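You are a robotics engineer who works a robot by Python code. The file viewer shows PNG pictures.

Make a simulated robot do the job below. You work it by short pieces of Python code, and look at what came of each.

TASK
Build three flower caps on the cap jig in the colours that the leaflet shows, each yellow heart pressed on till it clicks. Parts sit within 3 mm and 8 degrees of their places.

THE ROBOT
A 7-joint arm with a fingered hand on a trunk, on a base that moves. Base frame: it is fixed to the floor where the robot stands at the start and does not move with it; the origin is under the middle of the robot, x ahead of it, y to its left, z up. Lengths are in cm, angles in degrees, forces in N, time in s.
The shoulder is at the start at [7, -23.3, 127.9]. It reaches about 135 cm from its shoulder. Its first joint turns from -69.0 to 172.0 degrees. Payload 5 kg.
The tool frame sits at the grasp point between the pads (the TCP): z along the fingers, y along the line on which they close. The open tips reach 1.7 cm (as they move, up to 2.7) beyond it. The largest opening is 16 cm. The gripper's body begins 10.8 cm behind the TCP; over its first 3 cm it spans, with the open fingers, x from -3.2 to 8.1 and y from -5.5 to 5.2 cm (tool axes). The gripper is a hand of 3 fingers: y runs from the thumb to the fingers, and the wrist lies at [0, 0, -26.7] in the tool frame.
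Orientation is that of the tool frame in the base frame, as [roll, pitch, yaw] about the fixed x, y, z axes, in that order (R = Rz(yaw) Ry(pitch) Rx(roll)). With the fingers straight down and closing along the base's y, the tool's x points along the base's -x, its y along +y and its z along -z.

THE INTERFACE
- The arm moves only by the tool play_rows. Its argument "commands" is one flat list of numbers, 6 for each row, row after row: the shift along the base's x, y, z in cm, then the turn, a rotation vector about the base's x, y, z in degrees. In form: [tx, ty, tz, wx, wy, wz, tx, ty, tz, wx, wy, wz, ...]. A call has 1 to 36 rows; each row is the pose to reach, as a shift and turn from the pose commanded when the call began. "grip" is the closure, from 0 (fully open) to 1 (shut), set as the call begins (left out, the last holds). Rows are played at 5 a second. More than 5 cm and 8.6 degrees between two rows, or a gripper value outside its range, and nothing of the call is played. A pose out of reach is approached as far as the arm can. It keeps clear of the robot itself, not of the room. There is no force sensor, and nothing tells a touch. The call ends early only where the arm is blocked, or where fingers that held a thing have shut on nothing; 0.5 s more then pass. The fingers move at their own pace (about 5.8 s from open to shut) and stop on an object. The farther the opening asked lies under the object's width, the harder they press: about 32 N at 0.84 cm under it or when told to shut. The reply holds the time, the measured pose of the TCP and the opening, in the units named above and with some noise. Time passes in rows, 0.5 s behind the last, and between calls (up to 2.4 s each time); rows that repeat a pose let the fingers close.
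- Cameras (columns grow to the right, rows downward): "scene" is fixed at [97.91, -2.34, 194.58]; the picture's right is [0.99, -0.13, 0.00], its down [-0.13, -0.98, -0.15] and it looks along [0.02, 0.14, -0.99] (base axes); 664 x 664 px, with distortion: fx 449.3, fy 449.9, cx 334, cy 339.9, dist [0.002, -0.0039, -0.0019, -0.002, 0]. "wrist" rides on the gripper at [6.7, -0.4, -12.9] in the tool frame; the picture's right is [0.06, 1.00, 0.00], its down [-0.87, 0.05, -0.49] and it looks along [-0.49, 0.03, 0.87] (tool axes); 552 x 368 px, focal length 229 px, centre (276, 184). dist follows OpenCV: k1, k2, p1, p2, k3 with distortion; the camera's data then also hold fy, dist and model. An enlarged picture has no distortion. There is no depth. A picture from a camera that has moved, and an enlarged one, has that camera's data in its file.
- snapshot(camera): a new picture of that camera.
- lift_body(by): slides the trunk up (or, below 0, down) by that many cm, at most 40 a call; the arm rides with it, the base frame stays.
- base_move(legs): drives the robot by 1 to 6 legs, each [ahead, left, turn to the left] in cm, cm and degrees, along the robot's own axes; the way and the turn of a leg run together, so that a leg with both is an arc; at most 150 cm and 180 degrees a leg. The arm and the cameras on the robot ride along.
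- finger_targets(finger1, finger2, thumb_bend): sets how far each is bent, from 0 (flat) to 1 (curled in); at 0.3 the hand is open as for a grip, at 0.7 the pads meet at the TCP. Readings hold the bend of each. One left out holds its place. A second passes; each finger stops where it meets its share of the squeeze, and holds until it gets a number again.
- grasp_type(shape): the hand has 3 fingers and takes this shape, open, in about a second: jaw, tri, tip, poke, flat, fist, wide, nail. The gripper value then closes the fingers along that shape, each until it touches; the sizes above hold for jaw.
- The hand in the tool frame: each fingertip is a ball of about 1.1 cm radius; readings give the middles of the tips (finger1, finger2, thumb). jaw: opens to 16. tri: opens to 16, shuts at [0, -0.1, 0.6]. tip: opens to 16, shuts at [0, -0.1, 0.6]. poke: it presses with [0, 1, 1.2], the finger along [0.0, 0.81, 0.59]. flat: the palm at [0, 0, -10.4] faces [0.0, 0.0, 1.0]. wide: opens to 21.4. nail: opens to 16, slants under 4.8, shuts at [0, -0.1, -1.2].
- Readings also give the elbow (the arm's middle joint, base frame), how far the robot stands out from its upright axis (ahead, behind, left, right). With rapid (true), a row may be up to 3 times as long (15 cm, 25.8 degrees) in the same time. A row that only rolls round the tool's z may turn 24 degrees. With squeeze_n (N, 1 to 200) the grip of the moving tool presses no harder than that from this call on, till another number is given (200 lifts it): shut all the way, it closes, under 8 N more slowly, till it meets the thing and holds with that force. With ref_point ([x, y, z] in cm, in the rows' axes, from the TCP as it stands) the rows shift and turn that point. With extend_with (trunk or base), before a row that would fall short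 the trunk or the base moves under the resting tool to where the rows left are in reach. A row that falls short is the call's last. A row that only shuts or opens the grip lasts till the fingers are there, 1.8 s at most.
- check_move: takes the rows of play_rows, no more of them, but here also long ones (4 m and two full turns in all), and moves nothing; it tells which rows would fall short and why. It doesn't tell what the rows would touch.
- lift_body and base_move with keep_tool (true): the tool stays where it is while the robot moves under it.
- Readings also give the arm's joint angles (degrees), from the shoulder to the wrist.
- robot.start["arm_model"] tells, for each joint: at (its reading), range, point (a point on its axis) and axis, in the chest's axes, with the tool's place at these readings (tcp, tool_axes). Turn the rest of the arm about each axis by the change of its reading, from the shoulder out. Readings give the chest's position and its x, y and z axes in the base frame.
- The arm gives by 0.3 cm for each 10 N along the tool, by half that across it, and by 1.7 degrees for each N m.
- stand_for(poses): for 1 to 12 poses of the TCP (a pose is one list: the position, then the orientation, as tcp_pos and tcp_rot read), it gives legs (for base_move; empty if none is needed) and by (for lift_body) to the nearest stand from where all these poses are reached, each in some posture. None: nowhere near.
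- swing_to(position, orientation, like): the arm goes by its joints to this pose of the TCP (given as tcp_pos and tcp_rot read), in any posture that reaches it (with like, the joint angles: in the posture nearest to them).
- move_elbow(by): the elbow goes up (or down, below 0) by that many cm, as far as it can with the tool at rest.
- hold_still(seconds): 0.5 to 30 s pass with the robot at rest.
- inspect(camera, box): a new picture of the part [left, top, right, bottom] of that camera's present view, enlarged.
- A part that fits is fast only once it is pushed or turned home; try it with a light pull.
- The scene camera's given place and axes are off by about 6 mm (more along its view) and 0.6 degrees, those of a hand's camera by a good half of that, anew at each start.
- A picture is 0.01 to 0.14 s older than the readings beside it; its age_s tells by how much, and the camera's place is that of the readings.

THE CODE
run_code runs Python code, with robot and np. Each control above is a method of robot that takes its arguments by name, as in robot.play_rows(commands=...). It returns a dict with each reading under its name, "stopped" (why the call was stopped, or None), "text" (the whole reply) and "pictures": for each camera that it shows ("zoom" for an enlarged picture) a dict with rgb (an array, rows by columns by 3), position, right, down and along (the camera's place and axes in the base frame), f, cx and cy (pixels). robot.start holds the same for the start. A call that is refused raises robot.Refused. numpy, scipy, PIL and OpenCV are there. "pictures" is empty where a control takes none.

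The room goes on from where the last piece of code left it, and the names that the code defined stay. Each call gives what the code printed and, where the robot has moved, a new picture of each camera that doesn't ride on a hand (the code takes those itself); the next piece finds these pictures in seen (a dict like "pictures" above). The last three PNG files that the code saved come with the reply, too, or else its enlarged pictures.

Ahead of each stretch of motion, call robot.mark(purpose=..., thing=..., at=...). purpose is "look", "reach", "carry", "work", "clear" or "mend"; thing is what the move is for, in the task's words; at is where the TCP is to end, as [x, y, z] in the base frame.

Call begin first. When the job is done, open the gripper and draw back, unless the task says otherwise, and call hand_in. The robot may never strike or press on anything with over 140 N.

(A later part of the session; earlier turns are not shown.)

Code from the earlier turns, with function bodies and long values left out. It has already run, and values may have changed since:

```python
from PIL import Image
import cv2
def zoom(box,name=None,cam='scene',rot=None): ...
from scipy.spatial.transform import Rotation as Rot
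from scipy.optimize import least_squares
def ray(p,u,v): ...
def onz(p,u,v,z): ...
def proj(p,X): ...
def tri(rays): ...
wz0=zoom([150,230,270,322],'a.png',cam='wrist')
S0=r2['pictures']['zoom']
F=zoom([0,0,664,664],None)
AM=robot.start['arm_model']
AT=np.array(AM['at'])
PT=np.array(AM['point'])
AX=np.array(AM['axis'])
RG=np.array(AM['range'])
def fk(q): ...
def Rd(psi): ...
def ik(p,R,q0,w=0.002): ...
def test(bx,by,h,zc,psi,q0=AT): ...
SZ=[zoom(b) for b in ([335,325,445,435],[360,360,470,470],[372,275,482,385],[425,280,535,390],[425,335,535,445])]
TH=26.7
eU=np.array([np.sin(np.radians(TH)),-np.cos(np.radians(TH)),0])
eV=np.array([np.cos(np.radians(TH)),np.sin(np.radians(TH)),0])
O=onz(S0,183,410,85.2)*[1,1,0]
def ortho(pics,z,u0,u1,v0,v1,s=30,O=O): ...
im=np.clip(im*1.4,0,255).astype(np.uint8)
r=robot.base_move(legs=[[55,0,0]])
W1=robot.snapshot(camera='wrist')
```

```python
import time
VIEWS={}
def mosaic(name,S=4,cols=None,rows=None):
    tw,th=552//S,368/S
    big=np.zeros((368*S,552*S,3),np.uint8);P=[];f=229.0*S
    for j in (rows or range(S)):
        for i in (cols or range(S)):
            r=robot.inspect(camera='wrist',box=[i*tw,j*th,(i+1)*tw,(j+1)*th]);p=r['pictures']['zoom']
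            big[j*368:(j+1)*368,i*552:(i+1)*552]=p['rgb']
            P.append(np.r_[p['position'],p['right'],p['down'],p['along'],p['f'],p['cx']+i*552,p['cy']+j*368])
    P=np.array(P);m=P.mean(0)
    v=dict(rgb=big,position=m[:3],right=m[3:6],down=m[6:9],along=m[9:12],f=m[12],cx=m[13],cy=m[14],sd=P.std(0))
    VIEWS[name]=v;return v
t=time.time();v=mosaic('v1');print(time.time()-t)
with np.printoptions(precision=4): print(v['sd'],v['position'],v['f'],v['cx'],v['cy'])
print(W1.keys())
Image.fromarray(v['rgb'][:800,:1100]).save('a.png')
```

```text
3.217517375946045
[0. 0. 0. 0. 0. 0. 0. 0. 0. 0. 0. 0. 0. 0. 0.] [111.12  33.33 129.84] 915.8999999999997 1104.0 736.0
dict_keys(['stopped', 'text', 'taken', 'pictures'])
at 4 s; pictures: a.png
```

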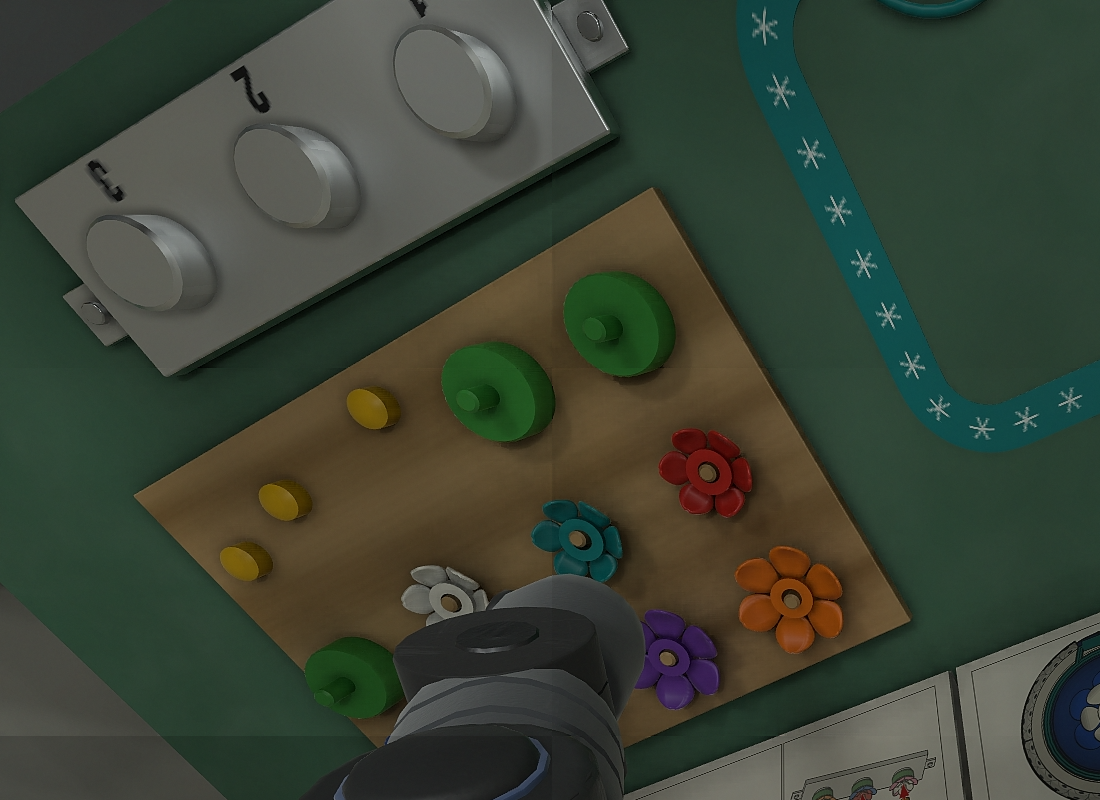

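```python
CMD={'p':np.array(r['tcp_pos'],float),'R':Rot.from_euler('xyz',r['tcp_rot'],degrees=True)}
LAST=r;LOG=[]
def show(r):
    print('t',r['clock'],'pos',r['tcp_pos'],'rot',r['tcp_rot'],'open',r['opening'],'tips',r['fingertips'],'stop',r['stopped'],'| cmd',CMD['p'],'q',r['joint angles'],'chest',r['chest position'])
def path(pts,blend=3.0):
    pts=[np.array(p,float) for p in pts];out=[pts[0]]
    for i in range(1,len(pts)-1):
        a,b,c=pts[i-1:i+2];la=np.linalg.norm(b-a);lc=np.linalg.norm(c-b)
        p0=b+(a-b)/la*min(blend,la*.5);p2=b+(c-b)/lc*min(blend,lc*.5)
        for s in np.linspace(0,1,12): out.append((1-s)**2*p0+2*s*(1-s)*b+s*s*p2)
    out.append(pts[-1]);out=np.array(out)
    return out,np.r_[0,np.cumsum(np.linalg.norm(np.diff(out,axis=0),axis=1))]
def rows_for(pts,psi=None,step=3.0,n=None,blend=3.0,R=None,turn=(0,1)):
    P,L=path([CMD['p']]+list(pts),blend)
    Rt=R if R is not None else (CMD['R'] if psi is None else Rot.from_matrix(Rd(psi)))
    w=np.degrees((Rt*CMD['R'].inv()).as_rotvec())
    N=n or int(max(2,np.ceil(L[-1]*1.5/step),np.ceil(np.linalg.norm(w)*1.5/7/(turn[1]-turn[0]))))
    rows=[]
    for k in range(1,N+1):
        t=k/N;s=t*t*(3-2*t)
        p=np.array([np.interp(s*L[-1],L,P[:,i]) for i in range(3)])
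        rows.append(np.r_[p-CMD['p'],w*np.clip((s-turn[0])/(turn[1]-turn[0]),0,1)])
    return np.array(rows),P[-1],Rt
def go(*pts,psi=None,step=3.0,n=None,blend=3.0,R=None,turn=(0,1),hold=0,**kw):
    global LAST
    rows,p,Rt=rows_for(pts,psi,step,n,blend,R,turn)
    rows=np.vstack([rows]+[rows[-1:]]*hold)
    r=robot.play_rows(commands=[round(float(x),4) for x in rows.ravel()],**kw)
    CMD['p']=p.copy();CMD['R']=Rt;LAST=r;LOG.append((p.copy(),Rt,{k:v for k,v in r.items() if k!='pictures'}))
    show(r)
    if r['stopped']: print(r['text'])
    return r
def G(op): return 1-op/16.
rows,_,_=rows_for([[116.8,11.4,97]],psi=10,n=18)
print(robot.check_move(commands=rows.ravel().tolist())['text'])
robot.mark(purpose='reach',thing='green cap',at=[116.8,11.4,85.5])
r=go([116.8,11.4,97],psi=10,n=18,grip=G(6.0))
print(r['text'],r['pictures'].keys())
v=mosaic('v2');v['read']=LOG[-1]
Image.fromarray(v['rgb']).resize((1472,981),Image.LANCZOS).save('a.png')
```

```text
every row is in reach
fingertips at the last pose, as now bent (base frame): [[113.5, 20.0, 96.4], [116.5, 20.5, 96.4], [118.2, 2.4, 96.6]]
t 8.5 pos [116.59, 11.4, 97.11] rot [-179.8, 0.2, -170.0] open 6.03 tips [[1.5, 3.97, 0.61], [-1.49, 3.97, 0.62], [-0.07, -4.22, 0.57]] stop None | cmd [116.8  11.4  97. ] q [113.8, 9.7, -111.5, 112.4, -65.6, 14.9, 92.3] chest [54.97, 0.03, 127.89]
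clock: 8.5
tcp_pos: [116.59, 11.4, 97.11]
tcp_rot: [-179.8, 0.2, -170.0]
opening: 6.03
shape: jaw
bend: [0.55, 0.55, 0.55]
fingertips: [[1.5, 3.97, 0.61], [-1.49, 3.97, 0.62], [-0.07, -4.22, 0.57]]
joint angles: [113.8, 9.7, -111.5, 112.4, -65.6, 14.9, 92.3]
elbow: [113.62, -28.49, 149.22]
joints allow a turn about the tool's z of: [80.0, -280.0]
trunk travel left (down, up): [-66.9, 27.1]
robot x, y, heading: [54.62, 0.44, 0.7]
stands out: [67.6, 28.0, 28.0, 38.3]
chest position: [54.97, 0.03, 127.89]
chest axes: [[0.9999, 0.0134, -0.0046], [-0.0134, 0.9999, 0.0018], [0.0047, -0.0017, 1.0]] dict_keys([])
at 9 s; pictures: scene, a.png
```

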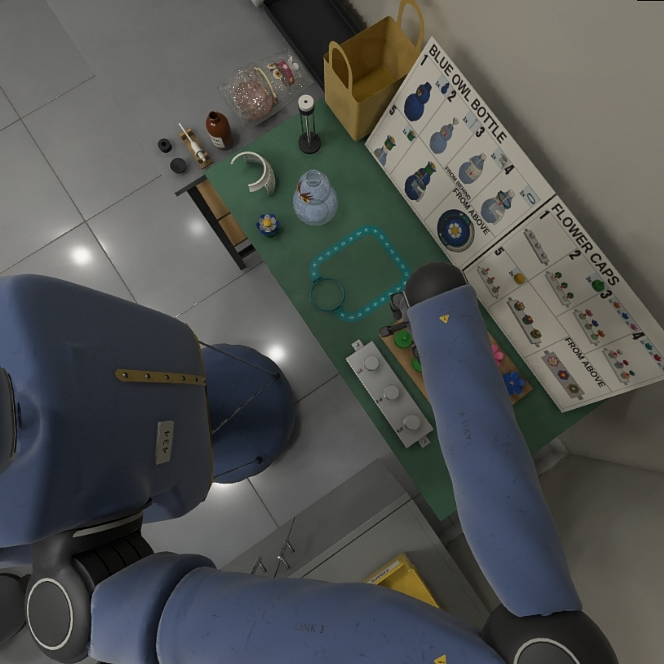

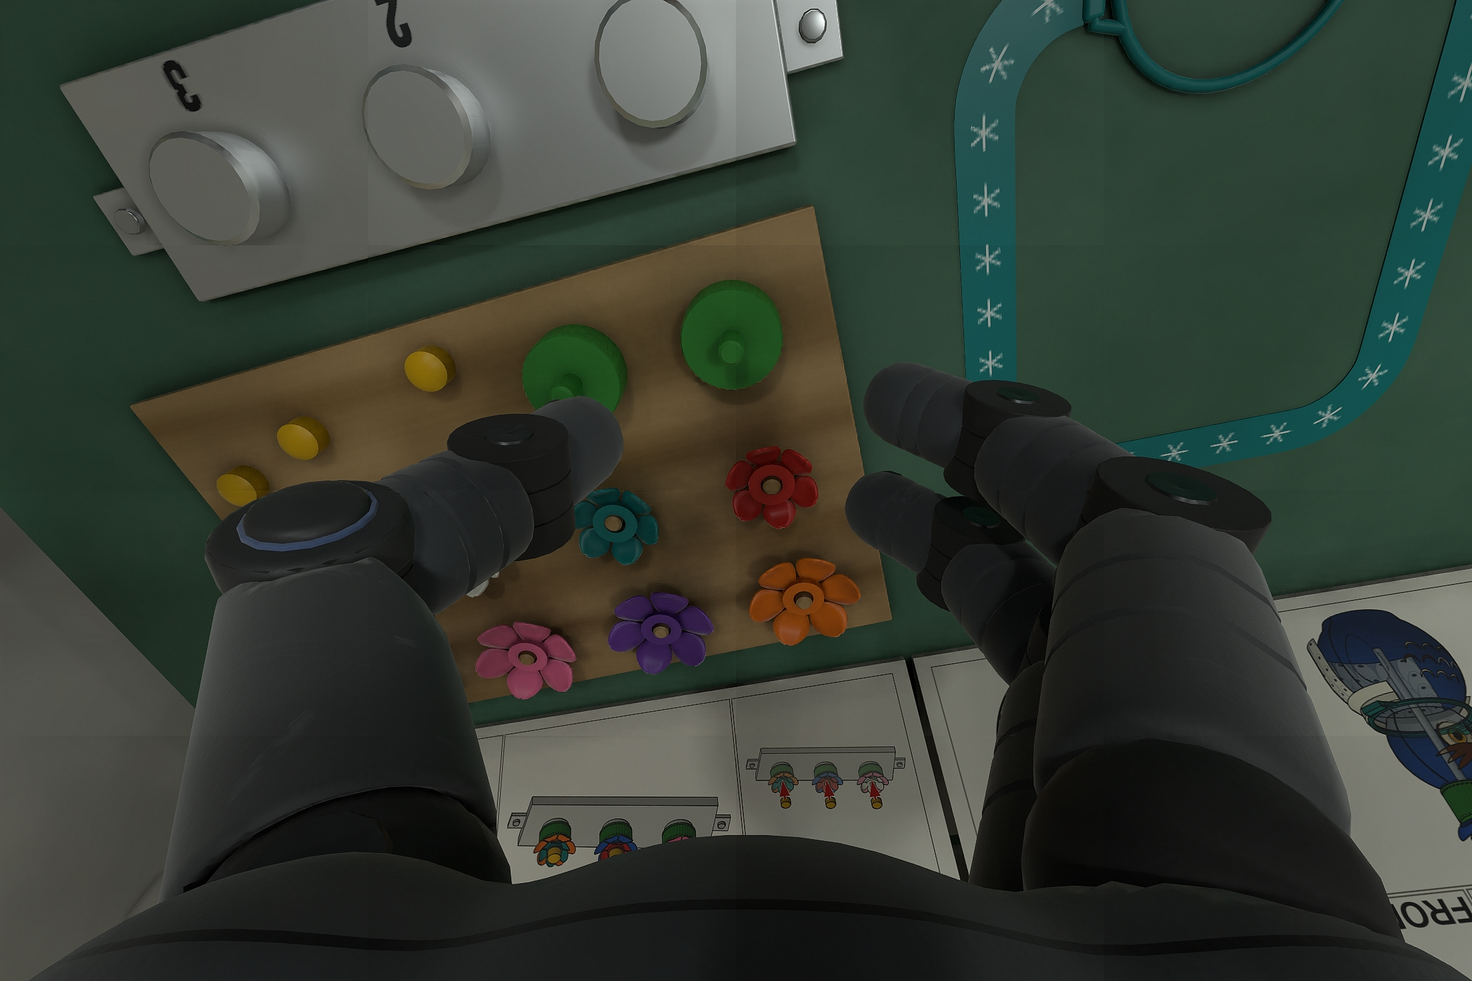

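```python
v1=VIEWS['v1'];v2=VIEWS['v2']
pk={'trayA':((142,227),(653,187),(813,207)),'trayB':((372,58),(908,620),(891,620)),'trayD':((409,579),(134,496),(131,407)),
'jBL':((120,245),(608,131),(795,142)),'jBR':((318,531),(165,376),(200,301)),'jFR':((232,590),(15,201),(61,87)),
'p1':((118,315),(439,81),(651,60)),'p2':((183,410),(277,174),(417,124)),'p3':((250,506),(126,261),(198,186)),
'peg_or':((372,128),(791,601),(804,602)),'peg_red':((297,183),(707,473),(771,486)),'peg_teal':((363,267),(577,540),(613,524)),'peg_pur':((438,211),(667,659),(661,631)),'stem':((224,236),(594,329),(731,351))}
for k,(s,a,b) in pk.items():
    b=np.array(b)*1.5
    X,e=tri([ray(v1,*a),ray(v2,*b)]);Y,e2=tri([ray(v1,*a),ray(v2,*b),ray(S0,*s)]);print(k,X,np.round(e,2),Y,np.round(e2,2),onz(S0,*s,X[2]))
def crop(v,box,name,s=2,g=1.5):
    a=np.clip(v['rgb'][box[1]:box[3],box[0]:box[2]]*g,0,255).astype(np.uint8)
    Image.fromarray(a).resize((int(a.shape[1]*s),int(a.shape[0]*s)),Image.LANCZOS).save(name)
# fingertip overlay
def toolpose(rd): return np.array(rd['tcp_pos']),Rot.from_euler('xyz',rd['tcp_rot'],degrees=True).as_matrix()
p,R=toolpose(LAST)
with np.printoptions(precision=4): print(R.T@(v2['position']-p),R.T@v2['right'],R.T@v2['down'],R.T@v2['along'])
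def sphere_outline(v,c,rad,n=60):
    d=c-v['position'];D=np.linalg.norm(d);d=d/D;a=np.cross(d,[0,1,0.]);a/=np.linalg.norm(a);b=np.cross(d,a)
    t=np.linspace(0,2*np.pi,n,endpoint=False)
    return c-d*rad**2/D+rad*np.sqrt(1-(rad/D)**2)*(np.cos(t)[:,None]*a+np.sin(t)[:,None]*b)
im=v2['rgb'].copy()
for ft in LAST['fingertips']:
    for q in proj(v2,sphere_outline(v2,p+R@ft,1.1)): cv2.circle(im,(int(q[0]),int(q[1])),1,(255,255,0),-1)
crop({'rgb':im},[650,380,1650,950],'a.png',1.5)
```

```text
trayA [111.36  13.33  82.46] [0.05 0.05] [111.38  13.47  82.82] [0.07 0.19 0.18] [111.48  13.7   82.46]
trayB [131.    24.09  82.94] [0.06 0.06] [131.17  24.3   82.94] [0.29 0.2  0.46] [131.46  24.71  82.94]
trayD [127.17 -15.34  82.87] [0.09 0.09] [127.38 -15.58  82.64] [0.17 0.08 0.19] [127.52 -15.52  82.87]
jBL [109.37  11.92  82.87] [0. 0.] [109.41  12.14  83.44] [0.04 0.27 0.24] [109.52  12.46  82.87]
jBR [121.05 -11.14  83.05] [0.1 0.1] [121.12 -11.13  83.06] [0.15 0.09 0.13] [121.25 -11.12  83.05]
jFR [114.08 -15.13  82.56] [0.1 0.1] [114.06 -14.57  83.15] [0.12 0.1  0.07] [114.22 -14.63  82.56]
p1 [108.26   6.37  84.84] [0.01 0.01] [108.32   6.69  85.55] [0.09 0.22 0.15] [108.41   6.9   84.84]
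p2 [112.04  -1.35  84.75] [0.01 0.01] [112.05  -0.88  85.51] [0.1  0.14 0.11] [112.26  -0.83  84.75]
p3 [115.92  -9.15  84.77] [0.07 0.07] [115.87  -8.49  85.54] [0.12 0.14 0.16] [116.16  -8.52  84.77]
peg_or [129.72  18.31  84.48] [0.05 0.05] [129.81  18.47  84.57] [0.2  0.2  0.37] [130.06  18.81  84.48]
peg_red [123.38  14.75  84.32] [0.05 0.05] [123.38  14.94  84.61] [0.13 0.26 0.35] [123.63  15.29  84.32]
peg_teal [127.28   7.72  84.38] [0.06 0.06] [127.28   7.91  84.64] [0.14 0.23 0.33] [127.6    8.17  84.38]
peg_pur [133.62  11.26  84.41] [0.04 0.04] [133.73  11.42  84.49] [0.2  0.2  0.38] [134.04  11.71  84.41]
stem [117.    11.26  85.82] [0.04 0.04] [116.96  11.46  86.25] [0.06 0.24 0.24] [117.14  11.73  85.82]
[  6.7648  -0.5397 -12.7919] [ 0.0643  0.9979 -0.0038] [-0.8693  0.0542 -0.4913] [-0.49    0.0349  0.871 ]
at 9 s; pictures: a.png
```

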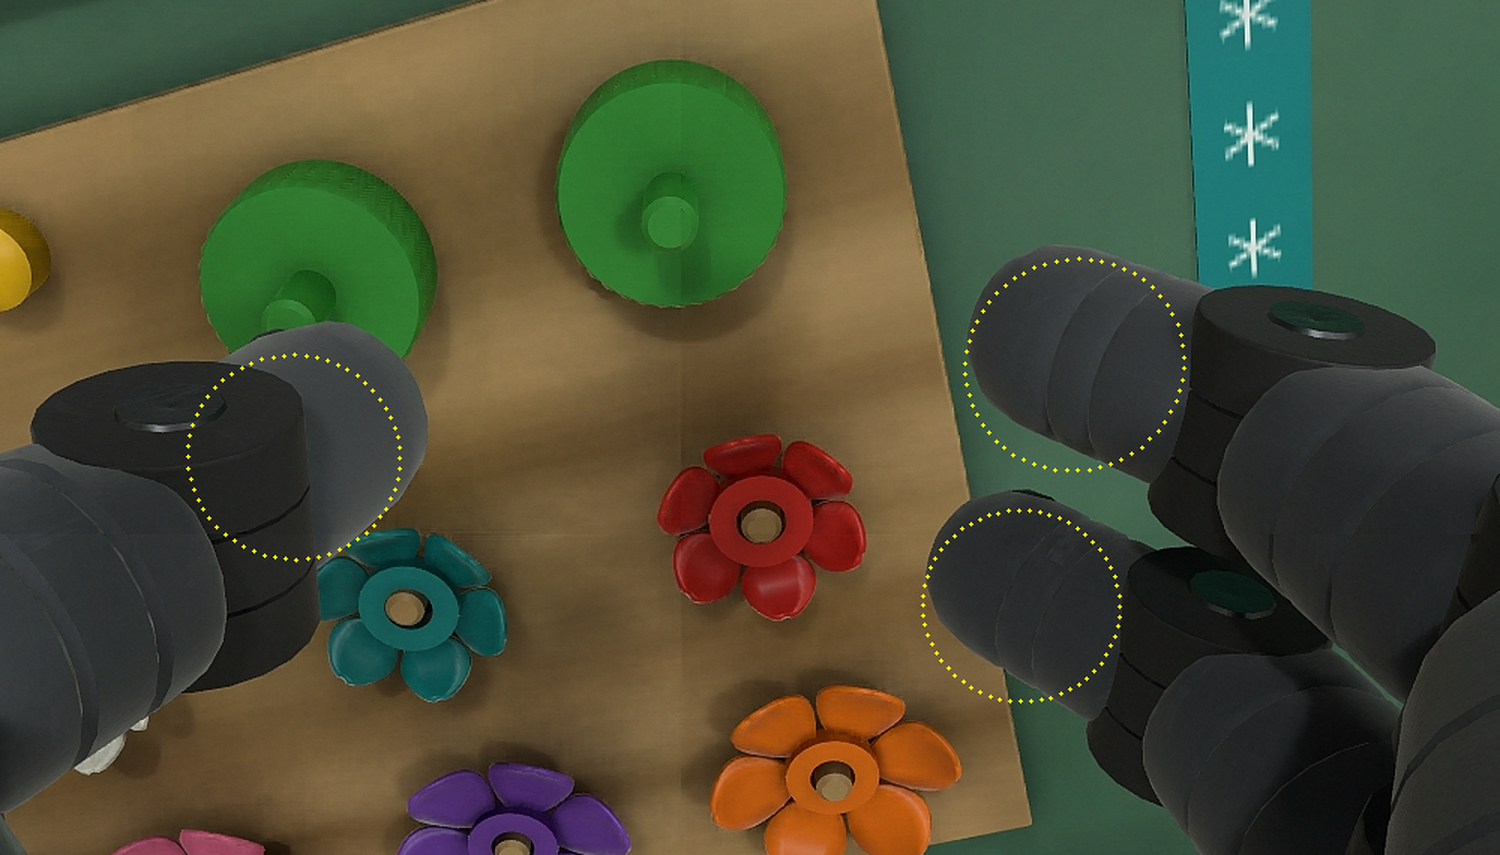

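```python
from scipy.ndimage import map_coordinates, gaussian_filter1d
def camR(v): 
    M=np.array([v['right'],v['down'],v['along']]).T;U,_,Vt=np.linalg.svd(M);return U@Vt
def withpose(v,d):
    R=camR(v);w=dict(v);w['position']=np.array(v['position'])+R@d[:3]
    R2=R@Rot.from_rotvec(np.radians(d[3:6])).as_matrix();w['right'],w['down'],w['along']=R2.T;return w
# point BA for a start
names=list(pk)
w0pts={'trayA':(238,131),'trayB':(389,301),'jBL':(214,115),'peg_or':(313,307),'peg_red':(264,257),'peg_pur':(232,333),'stem':(203,219)}
X0=np.array([tri([ray(v1,*a),ray(v2,*(np.array(b)*1.5)),ray(S0,*s)])[0] for s,a,b in pk.values()])
def f(x):
    ds,dh,d0,d1,d2=x[:30].reshape(5,6);X=x[30:].reshape(-1,3)
    res=[(proj(withpose(S0,ds),X)-[np.array(p[0])+.5 for p in pk.values()]).ravel(),
         (proj(withpose(v1,dh+d1),X)-[np.array(p[1])+.5 for p in pk.values()]).ravel(),
         (proj(withpose(v2,dh+d2),X)-[(np.array(p[2])+.5)*1.5 for p in pk.values()]).ravel()/1.5,
         (proj(withpose(wz0,dh+d0),X[[names.index(k) for k in w0pts]])-np.array(list(w0pts.values()))-.5).ravel()]
    sg=np.array([.07]*3+[.1]*3)
    return np.r_[np.concatenate(res),ds/[.5,.5,1,.5,.5,.5],dh/.25,d0/sg,d1/sg,d2/sg]
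s=least_squares(f,np.r_[np.zeros(30),X0.ravel()])
print(s.x[:30].reshape(5,6),np.sqrt(np.mean(s.fun**2)))
PX=dict(zip(names,s.x[30:].reshape(-1,3)))
for k in PX: print(k,PX[k])
ds,dh,d0,d1,d2=s.x[:30].reshape(5,6)
crop(v2,[60,0,1300,620],'a.png',1.2)
crop(v1,[200,250,900,730],'b.png',2.2)
```

```text
[[ 0.12  0.09  1.41 -0.18  0.03  0.06]
 [-0.01  0.06 -0.07 -0.05 -0.19 -0.03]
 [-0.   -0.01 -0.01 -0.02  0.02 -0.02]
 [-0.02  0.01 -0.01 -0.01 -0.02 -0.03]
 [ 0.02  0.    0.02  0.02 -0.03  0.05]] 0.43577254133218585
trayA [111.45  13.24  82.88]
trayB [131.1   23.95  83.07]
trayD [127.29 -15.64  82.95]
jBL [109.47  11.88  83.32]
jBR [121.1  -11.27  83.27]
jFR [114.06 -14.7   83.35]
p1 [108.36   6.42  85.4 ]
p2 [112.07  -1.15  85.44]
p3 [115.87  -8.72  85.61]
peg_or [129.76  18.16  84.69]
peg_red [123.39  14.66  84.68]
peg_teal [127.27   7.65  84.72]
peg_pur [133.62  11.15  84.7 ]
stem [117.02  11.2   86.23]
at 9 s; pictures: a.png, b.png
```

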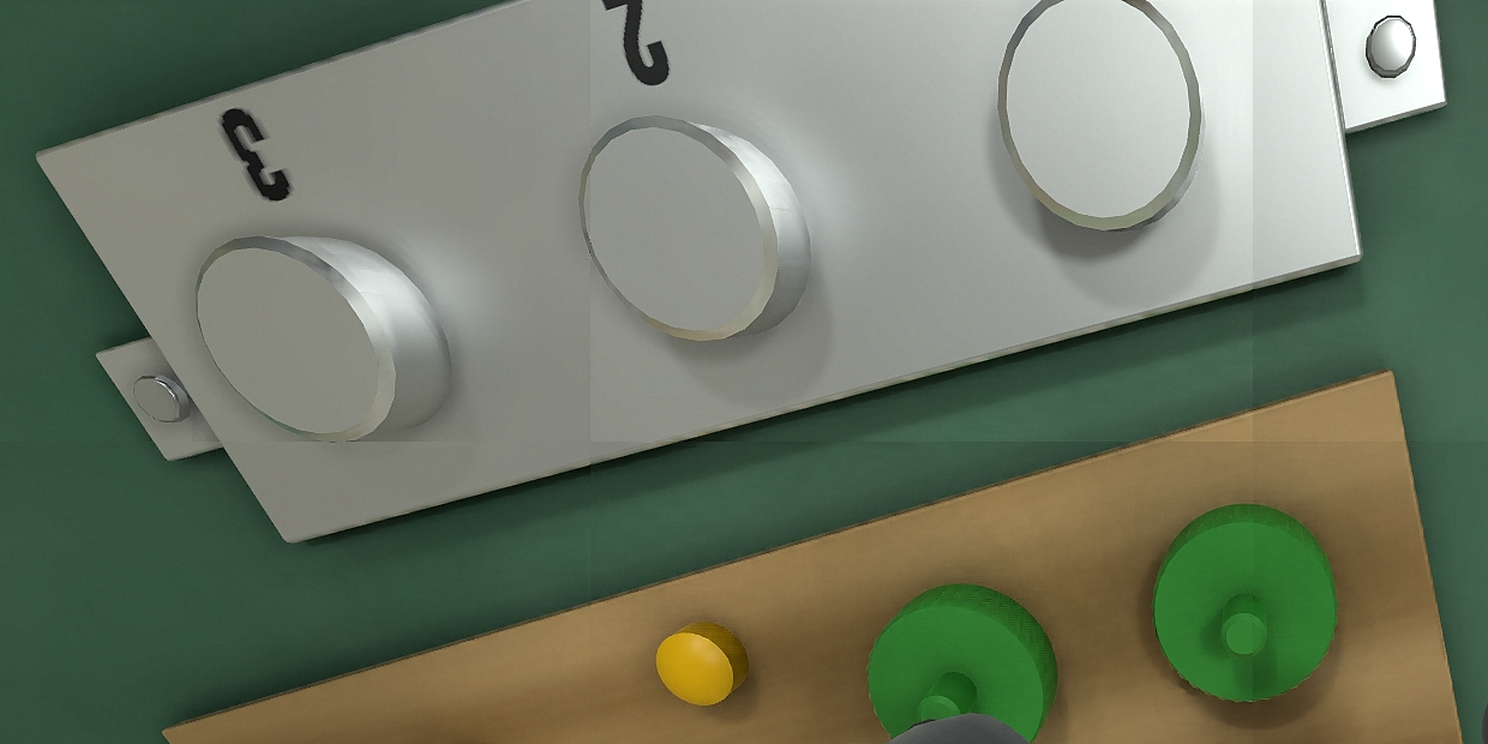

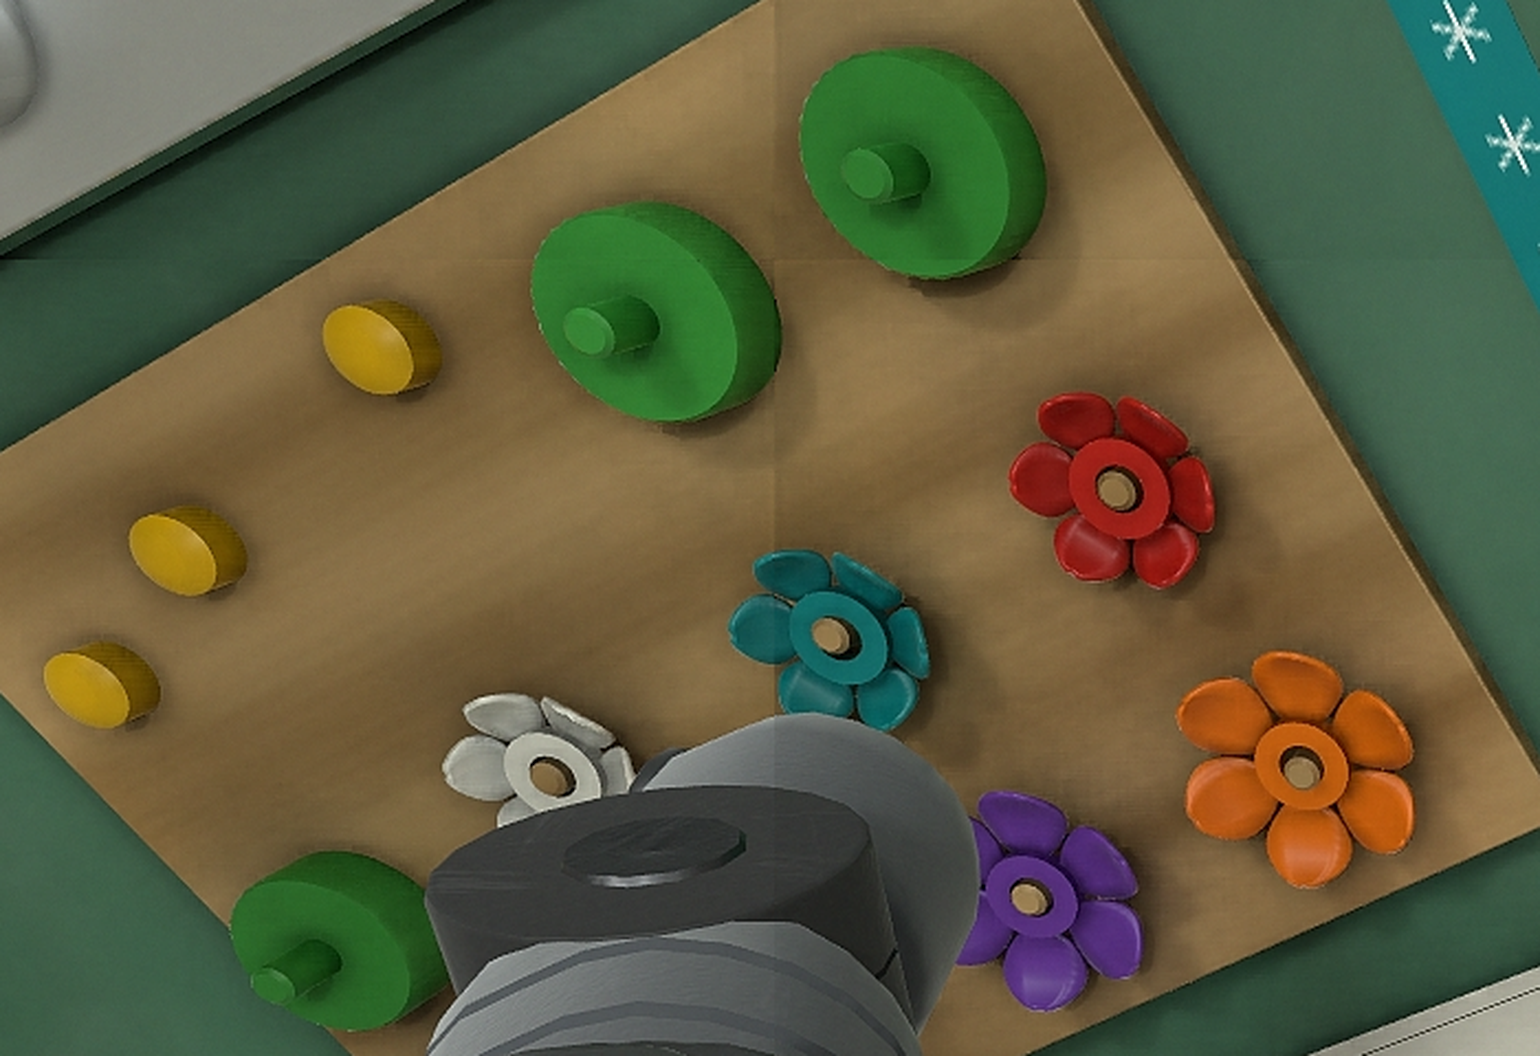

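```python
S0c=withpose(S0,ds)
M={'jx':112.1,'jy':-1.15,'jth':26.7,'jz':83.35,'ja':12.95,'jb':3.55,'jf':-4.35,'ps':8.5,'pz':85.48,'pr':1.72,'pR':1.88,'pz2':85.25,
   'tx':111.45,'ty':13.24,'tth':28.7,'tz':82.95,'tu':33.0,'tv':22.4,'pegz':84.7,'pegr':.38,'capz':84.55,'capr':2.13,'stz':86.25,'str':.39,'hubr':1.1,'holer':.52,'hLz':84.4,'hSz':84.4,'hz':83.95,'hr':.92}
for k,(px,z) in {'or':((372,128),84.7),'pur':((438,211),84.7),'pink':((504,296),84.7),'blue':((573,382),84.7),'red':((297,183),84.7),'teal':((363,267),84.7),'white':((432,359),84.7)}.items():
    X=onz(S0c,px[0]+.5,px[1]+.5,z);M['peg'+k+'x'],M['peg'+k+'y']=X[:2];M[k+'x'],M[k+'y']=X[:2]
for k,(px,z) in {'c1':((224,236),86.25),'c2':((284,314),86.25),'c3':((526,443),86.25),'h1':((308,398),83.95),'h2':((386,469),83.95),'h3':((440,507),83.95)}.items():
    M[k+'x'],M[k+'y']=onz(S0c,px[0]+.5,px[1]+.5,z)[:2]
def circ(x,y,z,r,n=48):
    t=np.linspace(0,2*np.pi,n,endpoint=False);c,s=np.cos(t),np.sin(t)
    return np.stack([x+r*c,y+r*s,z+0*t],1),np.stack([-s,c,0*t],1)
def seg(a,b,n=40):
    t=np.linspace(.03,.97,n)[:,None];return a+(b-a)*t,np.tile((b-a)/np.linalg.norm(b-a),(n,1))
def UV(th): t=np.radians(th);return np.array([np.sin(t),-np.cos(t),0]),np.array([np.cos(t),np.sin(t),0])
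LARGE=['or','pur','pink','blue'];SMALL=['red','teal','white']
def post(i,M_=None):
    m=M_ or M;return np.array([m['jx'],m['jy'],0])+UV(m['jth'])[0]*m['ps']*(i-2)
def prims(m):
    P={};u,w=UV(m['jth']);o=np.array([m['jx'],m['jy'],m['jz']])
    c=[o-u*m['ja']+w*m['jf'],o+u*m['ja']+w*m['jf'],o+u*m['ja']+w*m['jb'],o-u*m['ja']+w*m['jb']]
    for i in range(4): P['jig%d'%i]=seg(c[i],c[(i+1)%4],[60,24][i%2])
    for i in (1,2,3):
        q=post(i,m);P['post%d'%i]=circ(q[0],q[1],m['pz'],m['pr']);P['postR%d'%i]=circ(q[0],q[1],m['pz2'],m['pR'])
    u,w=UV(m['tth']);o=np.array([m['tx'],m['ty'],m['tz']]);c=[o,o+u*m['tu'],o+u*m['tu']+w*m['tv'],o+w*m['tv']]
    for i in range(4): P['tray%d'%i]=seg(c[i],c[(i+1)%4],[70,50][i%2])
    for k in LARGE+SMALL:
        z=m['hLz'] if k in LARGE else m['hSz']
        P['peg'+k]=circ(m['peg'+k+'x'],m['peg'+k+'y'],m['pegz'],m['pegr'],16)
        P[k+'_hub']=circ(m[k+'x'],m[k+'y'],z,m['hubr'],32);P[k+'_hole']=circ(m[k+'x'],m[k+'y'],z,m['holer'],16)
    for k in ('c1','c2','c3'):
        P[k+'_top']=circ(m[k+'x'],m[k+'y'],m['capz'],m['capr']);P[k+'_stem']=circ(m[k+'x'],m[k+'y'],m['stz'],m['str'],16)
    for k in ('h1','h2','h3'): P[k+'_top']=circ(m[k+'x'],m[k+'y'],m['hz'],m['hr'],32)
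    return P
def measure(v,X,T,rng,sign=0,thr=1.5,wfall=1.0):
    if 'fl' not in v: v['fl']=v['rgb'].astype(np.float32)
    uv=proj(v,X);t=proj(v,X+T*.01)-uv;t/=np.linalg.norm(t,axis=1)[:,None]
    n=np.stack([-t[:,1],t[:,0]],1)  # outward for ccw outlines seen from above
    s=np.arange(-rng-3,rng+3.01,.5);pr=0
    for a in (-2,-1,0,1,2):
        q=(uv[:,None]+n[:,None]*s[None,:,None]+t[:,None]*a-.5).astype(np.float32)
        pr=pr+cv2.remap(v['fl'],q[...,0],q[...,1],cv2.INTER_LINEAR)/5
    g=gaussian_filter1d(pr,1.6,axis=1,order=1)*2
    mag=np.linalg.norm(g,axis=2)
    if sign: mag=mag*(sign*g.sum(2)>0)
    wt=np.exp(-.5*(s/(rng*wfall))**2)*(abs(s)<=rng)
    pkm=np.zeros_like(mag,bool);pkm[:,1:-1]=(mag[:,1:-1]>=mag[:,:-2])&(mag[:,1:-1]>=mag[:,2:])
    sc=mag*wt*pkm;k=np.clip(sc.argmax(1),1,len(s)-2);i=np.arange(len(X))
    a,b,c=mag[i,k-1],mag[i,k],mag[i,k+1];off=s[k]+.5*np.clip(.5*(a-c)/(a-2*b+c-1e-9),-1,1)
    h,w=v['rgb'].shape[:2];mg=rng+4
    ok=(uv[:,0]>mg)&(uv[:,0]<w-mg)&(uv[:,1]>mg)&(uv[:,1]<h-mg)&(sc[i,k]>thr)&((X-v['position'])@v['along']>1)
    if 'mask' in v: ok&=~v['mask'][np.clip(uv[:,1],0,h-1).astype(int),np.clip(uv[:,0],0,w-1).astype(int)]
    return ok,uv+n*off[:,None],n
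def handmask(v):
    a=cv2.GaussianBlur(v['rgb'],(0,0),2).astype(int);mx=a.max(2);mn=a.min(2)
    m=((mx-mn<.16*mx+2)&(mx<82)).astype(np.uint8)
    m=cv2.morphologyEx(m,cv2.MORPH_OPEN,np.ones((15,15),np.uint8));m=cv2.morphologyEx(m,cv2.MORPH_CLOSE,np.ones((21,21),np.uint8))
    n,l=cv2.connectedComponents(m);m=(l==l[-5,m.shape[1]//2])
    from scipy.ndimage import binary_fill_holes
    v['mask']=cv2.dilate(binary_fill_holes(m).astype(np.uint8),np.ones((15,15),np.uint8))>0
def sgn(k): return 0 if k.startswith('post') or (k[0]=='c' and k.endswith('top')) else -1
def observe(v,m,rng,skip=()):
    ob={}
    for k,(X,T) in prims(m).items():
        if k in skip or k.split('_')[0] in skip: continue
        ok,e,n=measure(v,X,T,rng,sgn(k))
        if ok.sum()>=4: ob[k]=(ok,e[ok],n[ok])
    return ob
def resid(v,P,ob): 
    X=np.concatenate([P[k][0][o[0]] for k,o in ob.items()]);e=np.concatenate([o[1] for o in ob.values()]);n=np.concatenate([o[2] for o in ob.values()])
    return ((proj(v,X)-e)*n).sum(1)
def overlay(v,P,box,name,s=1.5,g=1.5):
    a=np.clip(v['rgb'][box[1]:box[3],box[0]:box[2]]*g,0,255).astype(np.uint8)
    a=cv2.resize(a,None,fx=s,fy=s,interpolation=cv2.INTER_CUBIC)
    for X in P:
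        for q in (proj(v,X)-box[:2])*s-.5:
            if abs(q).max()<1e4: cv2.circle(a,(int(q[0]*16),int(q[1]*16)),16,(255,0,255),-1,cv2.LINE_AA,4)
    Image.fromarray(a).save(name)
for v in SZ+[v1,v2,wz0]: v['fl']=v['rgb'].astype(np.float32)
handmask(v1);handmask(v2)
mk=np.zeros((368,552),np.uint8);cv2.fillPoly(mk,[np.array([[0,0],[88,0],[168,230],[185,330],[205,368],[0,368]])],1);wz0['mask']=mk>0
VIEWS['v0']=wz0
D={'v0':d0.copy(),'v1':d1.copy(),'v2':d2.copy()};DS=ds.copy();DH=dh.copy()
for k in D: VIEWS[k]['skip']=()
SG=np.array([.07]*3+[.1]*3)
def BA(vnames,rng,free=None):
    global DS,DH
    keys=free or list(M)
    obs=[observe(withpose(v,DS),M,rng) for v in SZ];obw=[observe(withpose(VIEWS[k],DH+D[k]),M,rng,VIEWS[k]['skip']) for k in vnames]
    x0=np.r_[DS,DH,np.concatenate([D[k] for k in vnames]),[M[k] for k in keys]];nv=len(vnames)
    def rob(r): return np.sign(r)*np.sqrt(np.log1p((r/.6)**2))*.6
    def f(x,raw=False):
        m=dict(M);m.update(zip(keys,x[12+6*nv:]));P=prims(m);dd=x[12:12+6*nv].reshape(-1,6)
        rr=[resid(withpose(v,x[:6]),P,o) for v,o in zip(SZ,obs)]+[resid(withpose(VIEWS[k],x[6:12]+d),P,o) for k,d,o in zip(vnames,dd,obw)]
        if raw: return rr
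        return np.r_[rob(np.concatenate(rr))/1.5,x[:6]/[.5,.5,1,.5,.5,.5],x[6:12]/.25,(dd/SG).ravel(),(x-x0)[12+6*nv:]/2]
    s=least_squares(f,x0,max_nfev=12);x=s.x
    DS=x[:6];DH=x[6:12]
    for k,d in zip(vnames,x[12:12+6*nv].reshape(-1,6)): D[k]=d
    M.update(zip(keys,x[12+6*nv:]));print([(len(r),round(float(np.median(abs(r))),2)) for r in f(x,True)])
t=time.time()
for rng in (4,3,2): BA(['v0','v1','v2'],rng)
print(time.time()-t,DS,DH,D);print({k:round(float(x),2) for k,x in M.items()})
overlay(withpose(v2,DH+D['v2']),[p[0] for p in prims(M).values()],[60,0,1400,1080],'a.png',1.2)
```

```text
[(658, 0.17), (560, 0.15), (619, 0.16), (532, 0.13), (547, 0.11), (475, 0.23), (1182, 0.14), (973, 0.19)]
[(655, 0.13), (559, 0.11), (625, 0.15), (541, 0.13), (558, 0.11), (468, 0.18), (1190, 0.11), (1056, 0.13)]
[(653, 0.13), (565, 0.11), (619, 0.14), (540, 0.13), (558, 0.11), (452, 0.16), (1179, 0.1), (1042, 0.12)]
7.312291383743286 [-0.04  0.28  1.39 -0.08  0.16  0.01] [ 0.07  0.12 -0.04 -0.04 -0.24 -0.13] {'v0': array([-0.01,  0.  , -0.01, -0.  ,  0.02, -0.06]), 'v1': array([-0.02,  0.03, -0.02,  0.02,  0.01, -0.03]), 'v2': array([ 0.03, -0.03,  0.03, -0.02, -0.07,  0.07])}
{'jx': 112.27, 'jy': -1.19, 'jth': 26.68, 'jz': 83.34, 'ja': 12.98, 'jb': 3.5, 'jf': -4.46, 'ps': 8.52, 'pz': 85.4, 'pr': 1.68, 'pR': 1.87, 'pz2': 85.19, 'tx': 111.45, 'ty': 13.27, 'tth': 28.76, 'tz': 82.97, 'tu': 33.03, 'tv': 22.52, 'pegz': 84.69, 'pegr': 0.41, 'capz': 84.66, 'capr': 2.1, 'stz': 86.27, 'str': 0.5, 'hubr': 1.1, 'holer': 0.41, 'hLz': 84.51, 'hSz': 84.52, 'hz': 83.95, 'hr': 0.92, 'pegorx': 129.84, 'pegory': 18.23, 'orx': 129.75, 'ory': 18.18, 'pegpurx': 133.7, 'pegpury': 11.21, 'purx': 133.72, 'pury': 11.21, 'pegpinkx': 137.55, 'pegpinky': 4.18, 'pinkx': 137.58, 'pinky': 4.18, 'pegbluex':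 141.42, 'pegbluey': -2.85, 'bluex': 141.52, 'bluey': -2.91, 'pegredx': 123.43, 'pegredy': 14.71, 'redx': 123.45, 'redy': 14.72, 'pegtealx': 127.3, 'pegtealy': 7.69, 'tealx': 127.4, 'tealy': 7.75, 'pegwhitex': 131.38, 'pegwhitey': 0.22, 'whitex': 131.4, 'whitey': 0.22, 'c1x': 117.12, 'c1y': 11.25, 'c2x': 120.59, 'c2y': 4.92, 'c3x': 136.7, 'c3y': -6.8, 'h1x': 121.83, 'h1y': -1.53, 'h2x': 126.81, 'h2y': -7.45, 'h3x': 130.3, 'h3y': -10.68}
at 9 s; pictures: a.png
```

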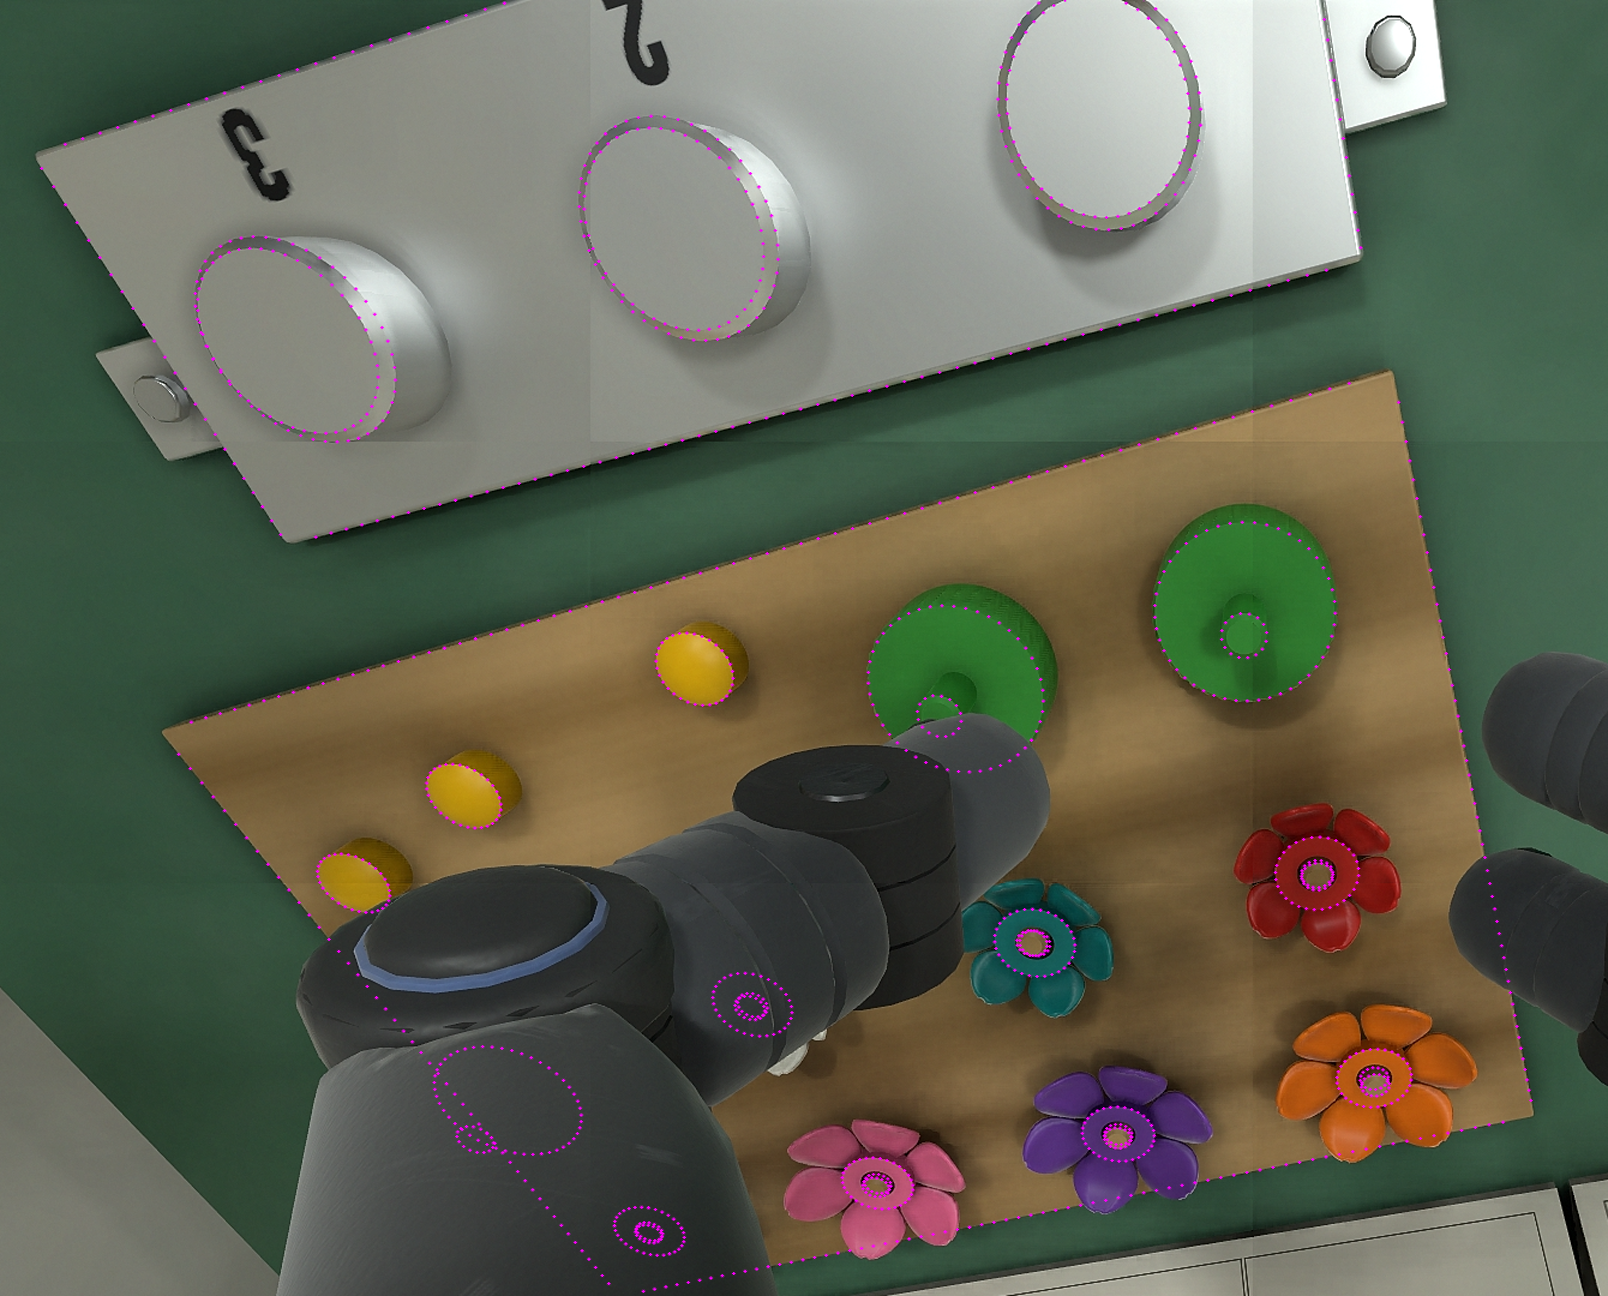

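```python
def sgn(k): return 0 if k.startswith('post') or (k[0]=='c' and k.endswith('top')) else (1 if k.endswith('hole') else -1)
M['holer']=.56
BA(['v0','v1','v2'],2);print(M['holer'],M['pegr'])
rd1={'tcp_pos':[117.92,33.81,117.05],'tcp_rot':[180,-.2,-179.2],'fingertips':[[1.5,8.98,0.78],[-1.48,9.02,0.68],[-0.02,-9.28,0.53]]}
v1['rd']=rd1;v2['rd']=LOG[-1][2];wz0['rd']={k:robot.start[k] for k in rd1}
with np.printoptions(precision=4):
  for v in (wz0,v1,v2):
    p,R=toolpose(v['rd']);print(R.T@(v['position']-p),Rot.from_matrix(R.T@camR(v)).as_euler('xyz',degrees=True))
Rtc=Rot.from_matrix([toolpose(v['rd'])[1].T@camR(v) for v in (wz0,v1,v2)]).mean().as_matrix();ptc=np.array([6.72,-0.43,-12.87])
def toolcam(v,d):
    w=dict(v);w['position']=ptc;w['right'],w['down'],w['along']=Rtc.T;w.pop('mask',None);return withpose(w,d)
def tiparc(w,c,rad,a0,a1,n=30):
    X=sphere_outline(w,np.array(c),rad,120);q=proj(w,X)-proj(w,c);ang=np.degrees(np.arctan2(-q[:,1],q[:,0]))
    T=np.roll(X,-1,0)-np.roll(X,1,0);T/=np.linalg.norm(T,axis=1)[:,None]
    return X,T,((ang-a0)%360)<(a1-a0)
arcs=[(v2,0,80,240),(v2,1,100,240),(v2,2,-40,90),(v1,0,70,210),(v1,1,80,200),(v1,2,-20,110)]
x=np.r_[DH,1.0,1.2];x[:3]=[-.15,.2,0]
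for rng in (14,8,4,3):
    ob=[]
    for v,i,a0,a1 in arcs:
        w=toolcam(v,x[:6]);X,T,sel=tiparc(w,v['rd']['fingertips'][i],x[6+(i==2)],a0,a1);ok,e,n=measure(w,X,T,rng);ok&=sel;ob.append((ok,e[ok],n[ok]))
    def f(y):
        rr=[]
        for (v,i,a0,a1),(ok,e,n) in zip(arcs,ob):
            w=toolcam(v,y[:6]);X=sphere_outline(w,np.array(v['rd']['fingertips'][i]),y[6+(i==2)],120);rr.append(((proj(w,X[ok])-e)*n).sum(1))
        return np.r_[np.concatenate(rr)/2,(y[3:6]-DH[3:])/.05]
    s=least_squares(f,x,loss='soft_l1');x=s.x;print(x,np.median(abs(s.fun))*2)
DF=x[:6].copy();print(toolcam(v2,DF)['position'],toolcam(v2,DH)['position'])
overlay(toolcam(v2,DF),[sphere_outline(toolcam(v2,DF),np.array(c),x[6+(i==2)]) for i,c in enumerate(v2['rd']['fingertips'])],[650,480,1650,900],'a.png',1.5)
overlay(toolcam(v1,DF),[sphere_outline(toolcam(v1,DF),np.array(c),x[6+(i==2)]) for i,c in enumerate(v1['rd']['fingertips'])],[350,480,1900,900],'b.png',1.1)
```

```text
[(648, 0.13), (565, 0.11), (618, 0.12), (544, 0.1), (558, 0.09), (459, 0.14), (1187, 0.1), (1055, 0.11)]
0.5302559226294639 0.4126006761872752
[  6.6916  -0.4116 -12.7483] [-29.4548   0.0249  86.3807]
[  6.8506  -0.385  -12.7662] [-29.5371   0.0553  86.444 ]
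[  6.7648  -0.5397 -12.7919] [-29.4229   0.218   86.3124]
[ 0.41  0.2  -0.33 -0.06 -1.76 -0.18  0.99  1.28] 1.9779270214061535
[ 0.5   0.25 -0.54 -0.04 -2.18 -0.28  1.    1.24] 1.0767099929086061
[ 0.46  0.26 -0.59 -0.03 -2.05 -0.31  1.    1.22] 0.7901888948839928
[ 0.39  0.27 -0.62 -0.03 -1.83 -0.32  1.01  1.21] 0.6941434015388079
[  6.82  -0.05 -13.54] [  6.64  -0.35 -12.97]
at 9 s; pictures: a.png, b.png
```

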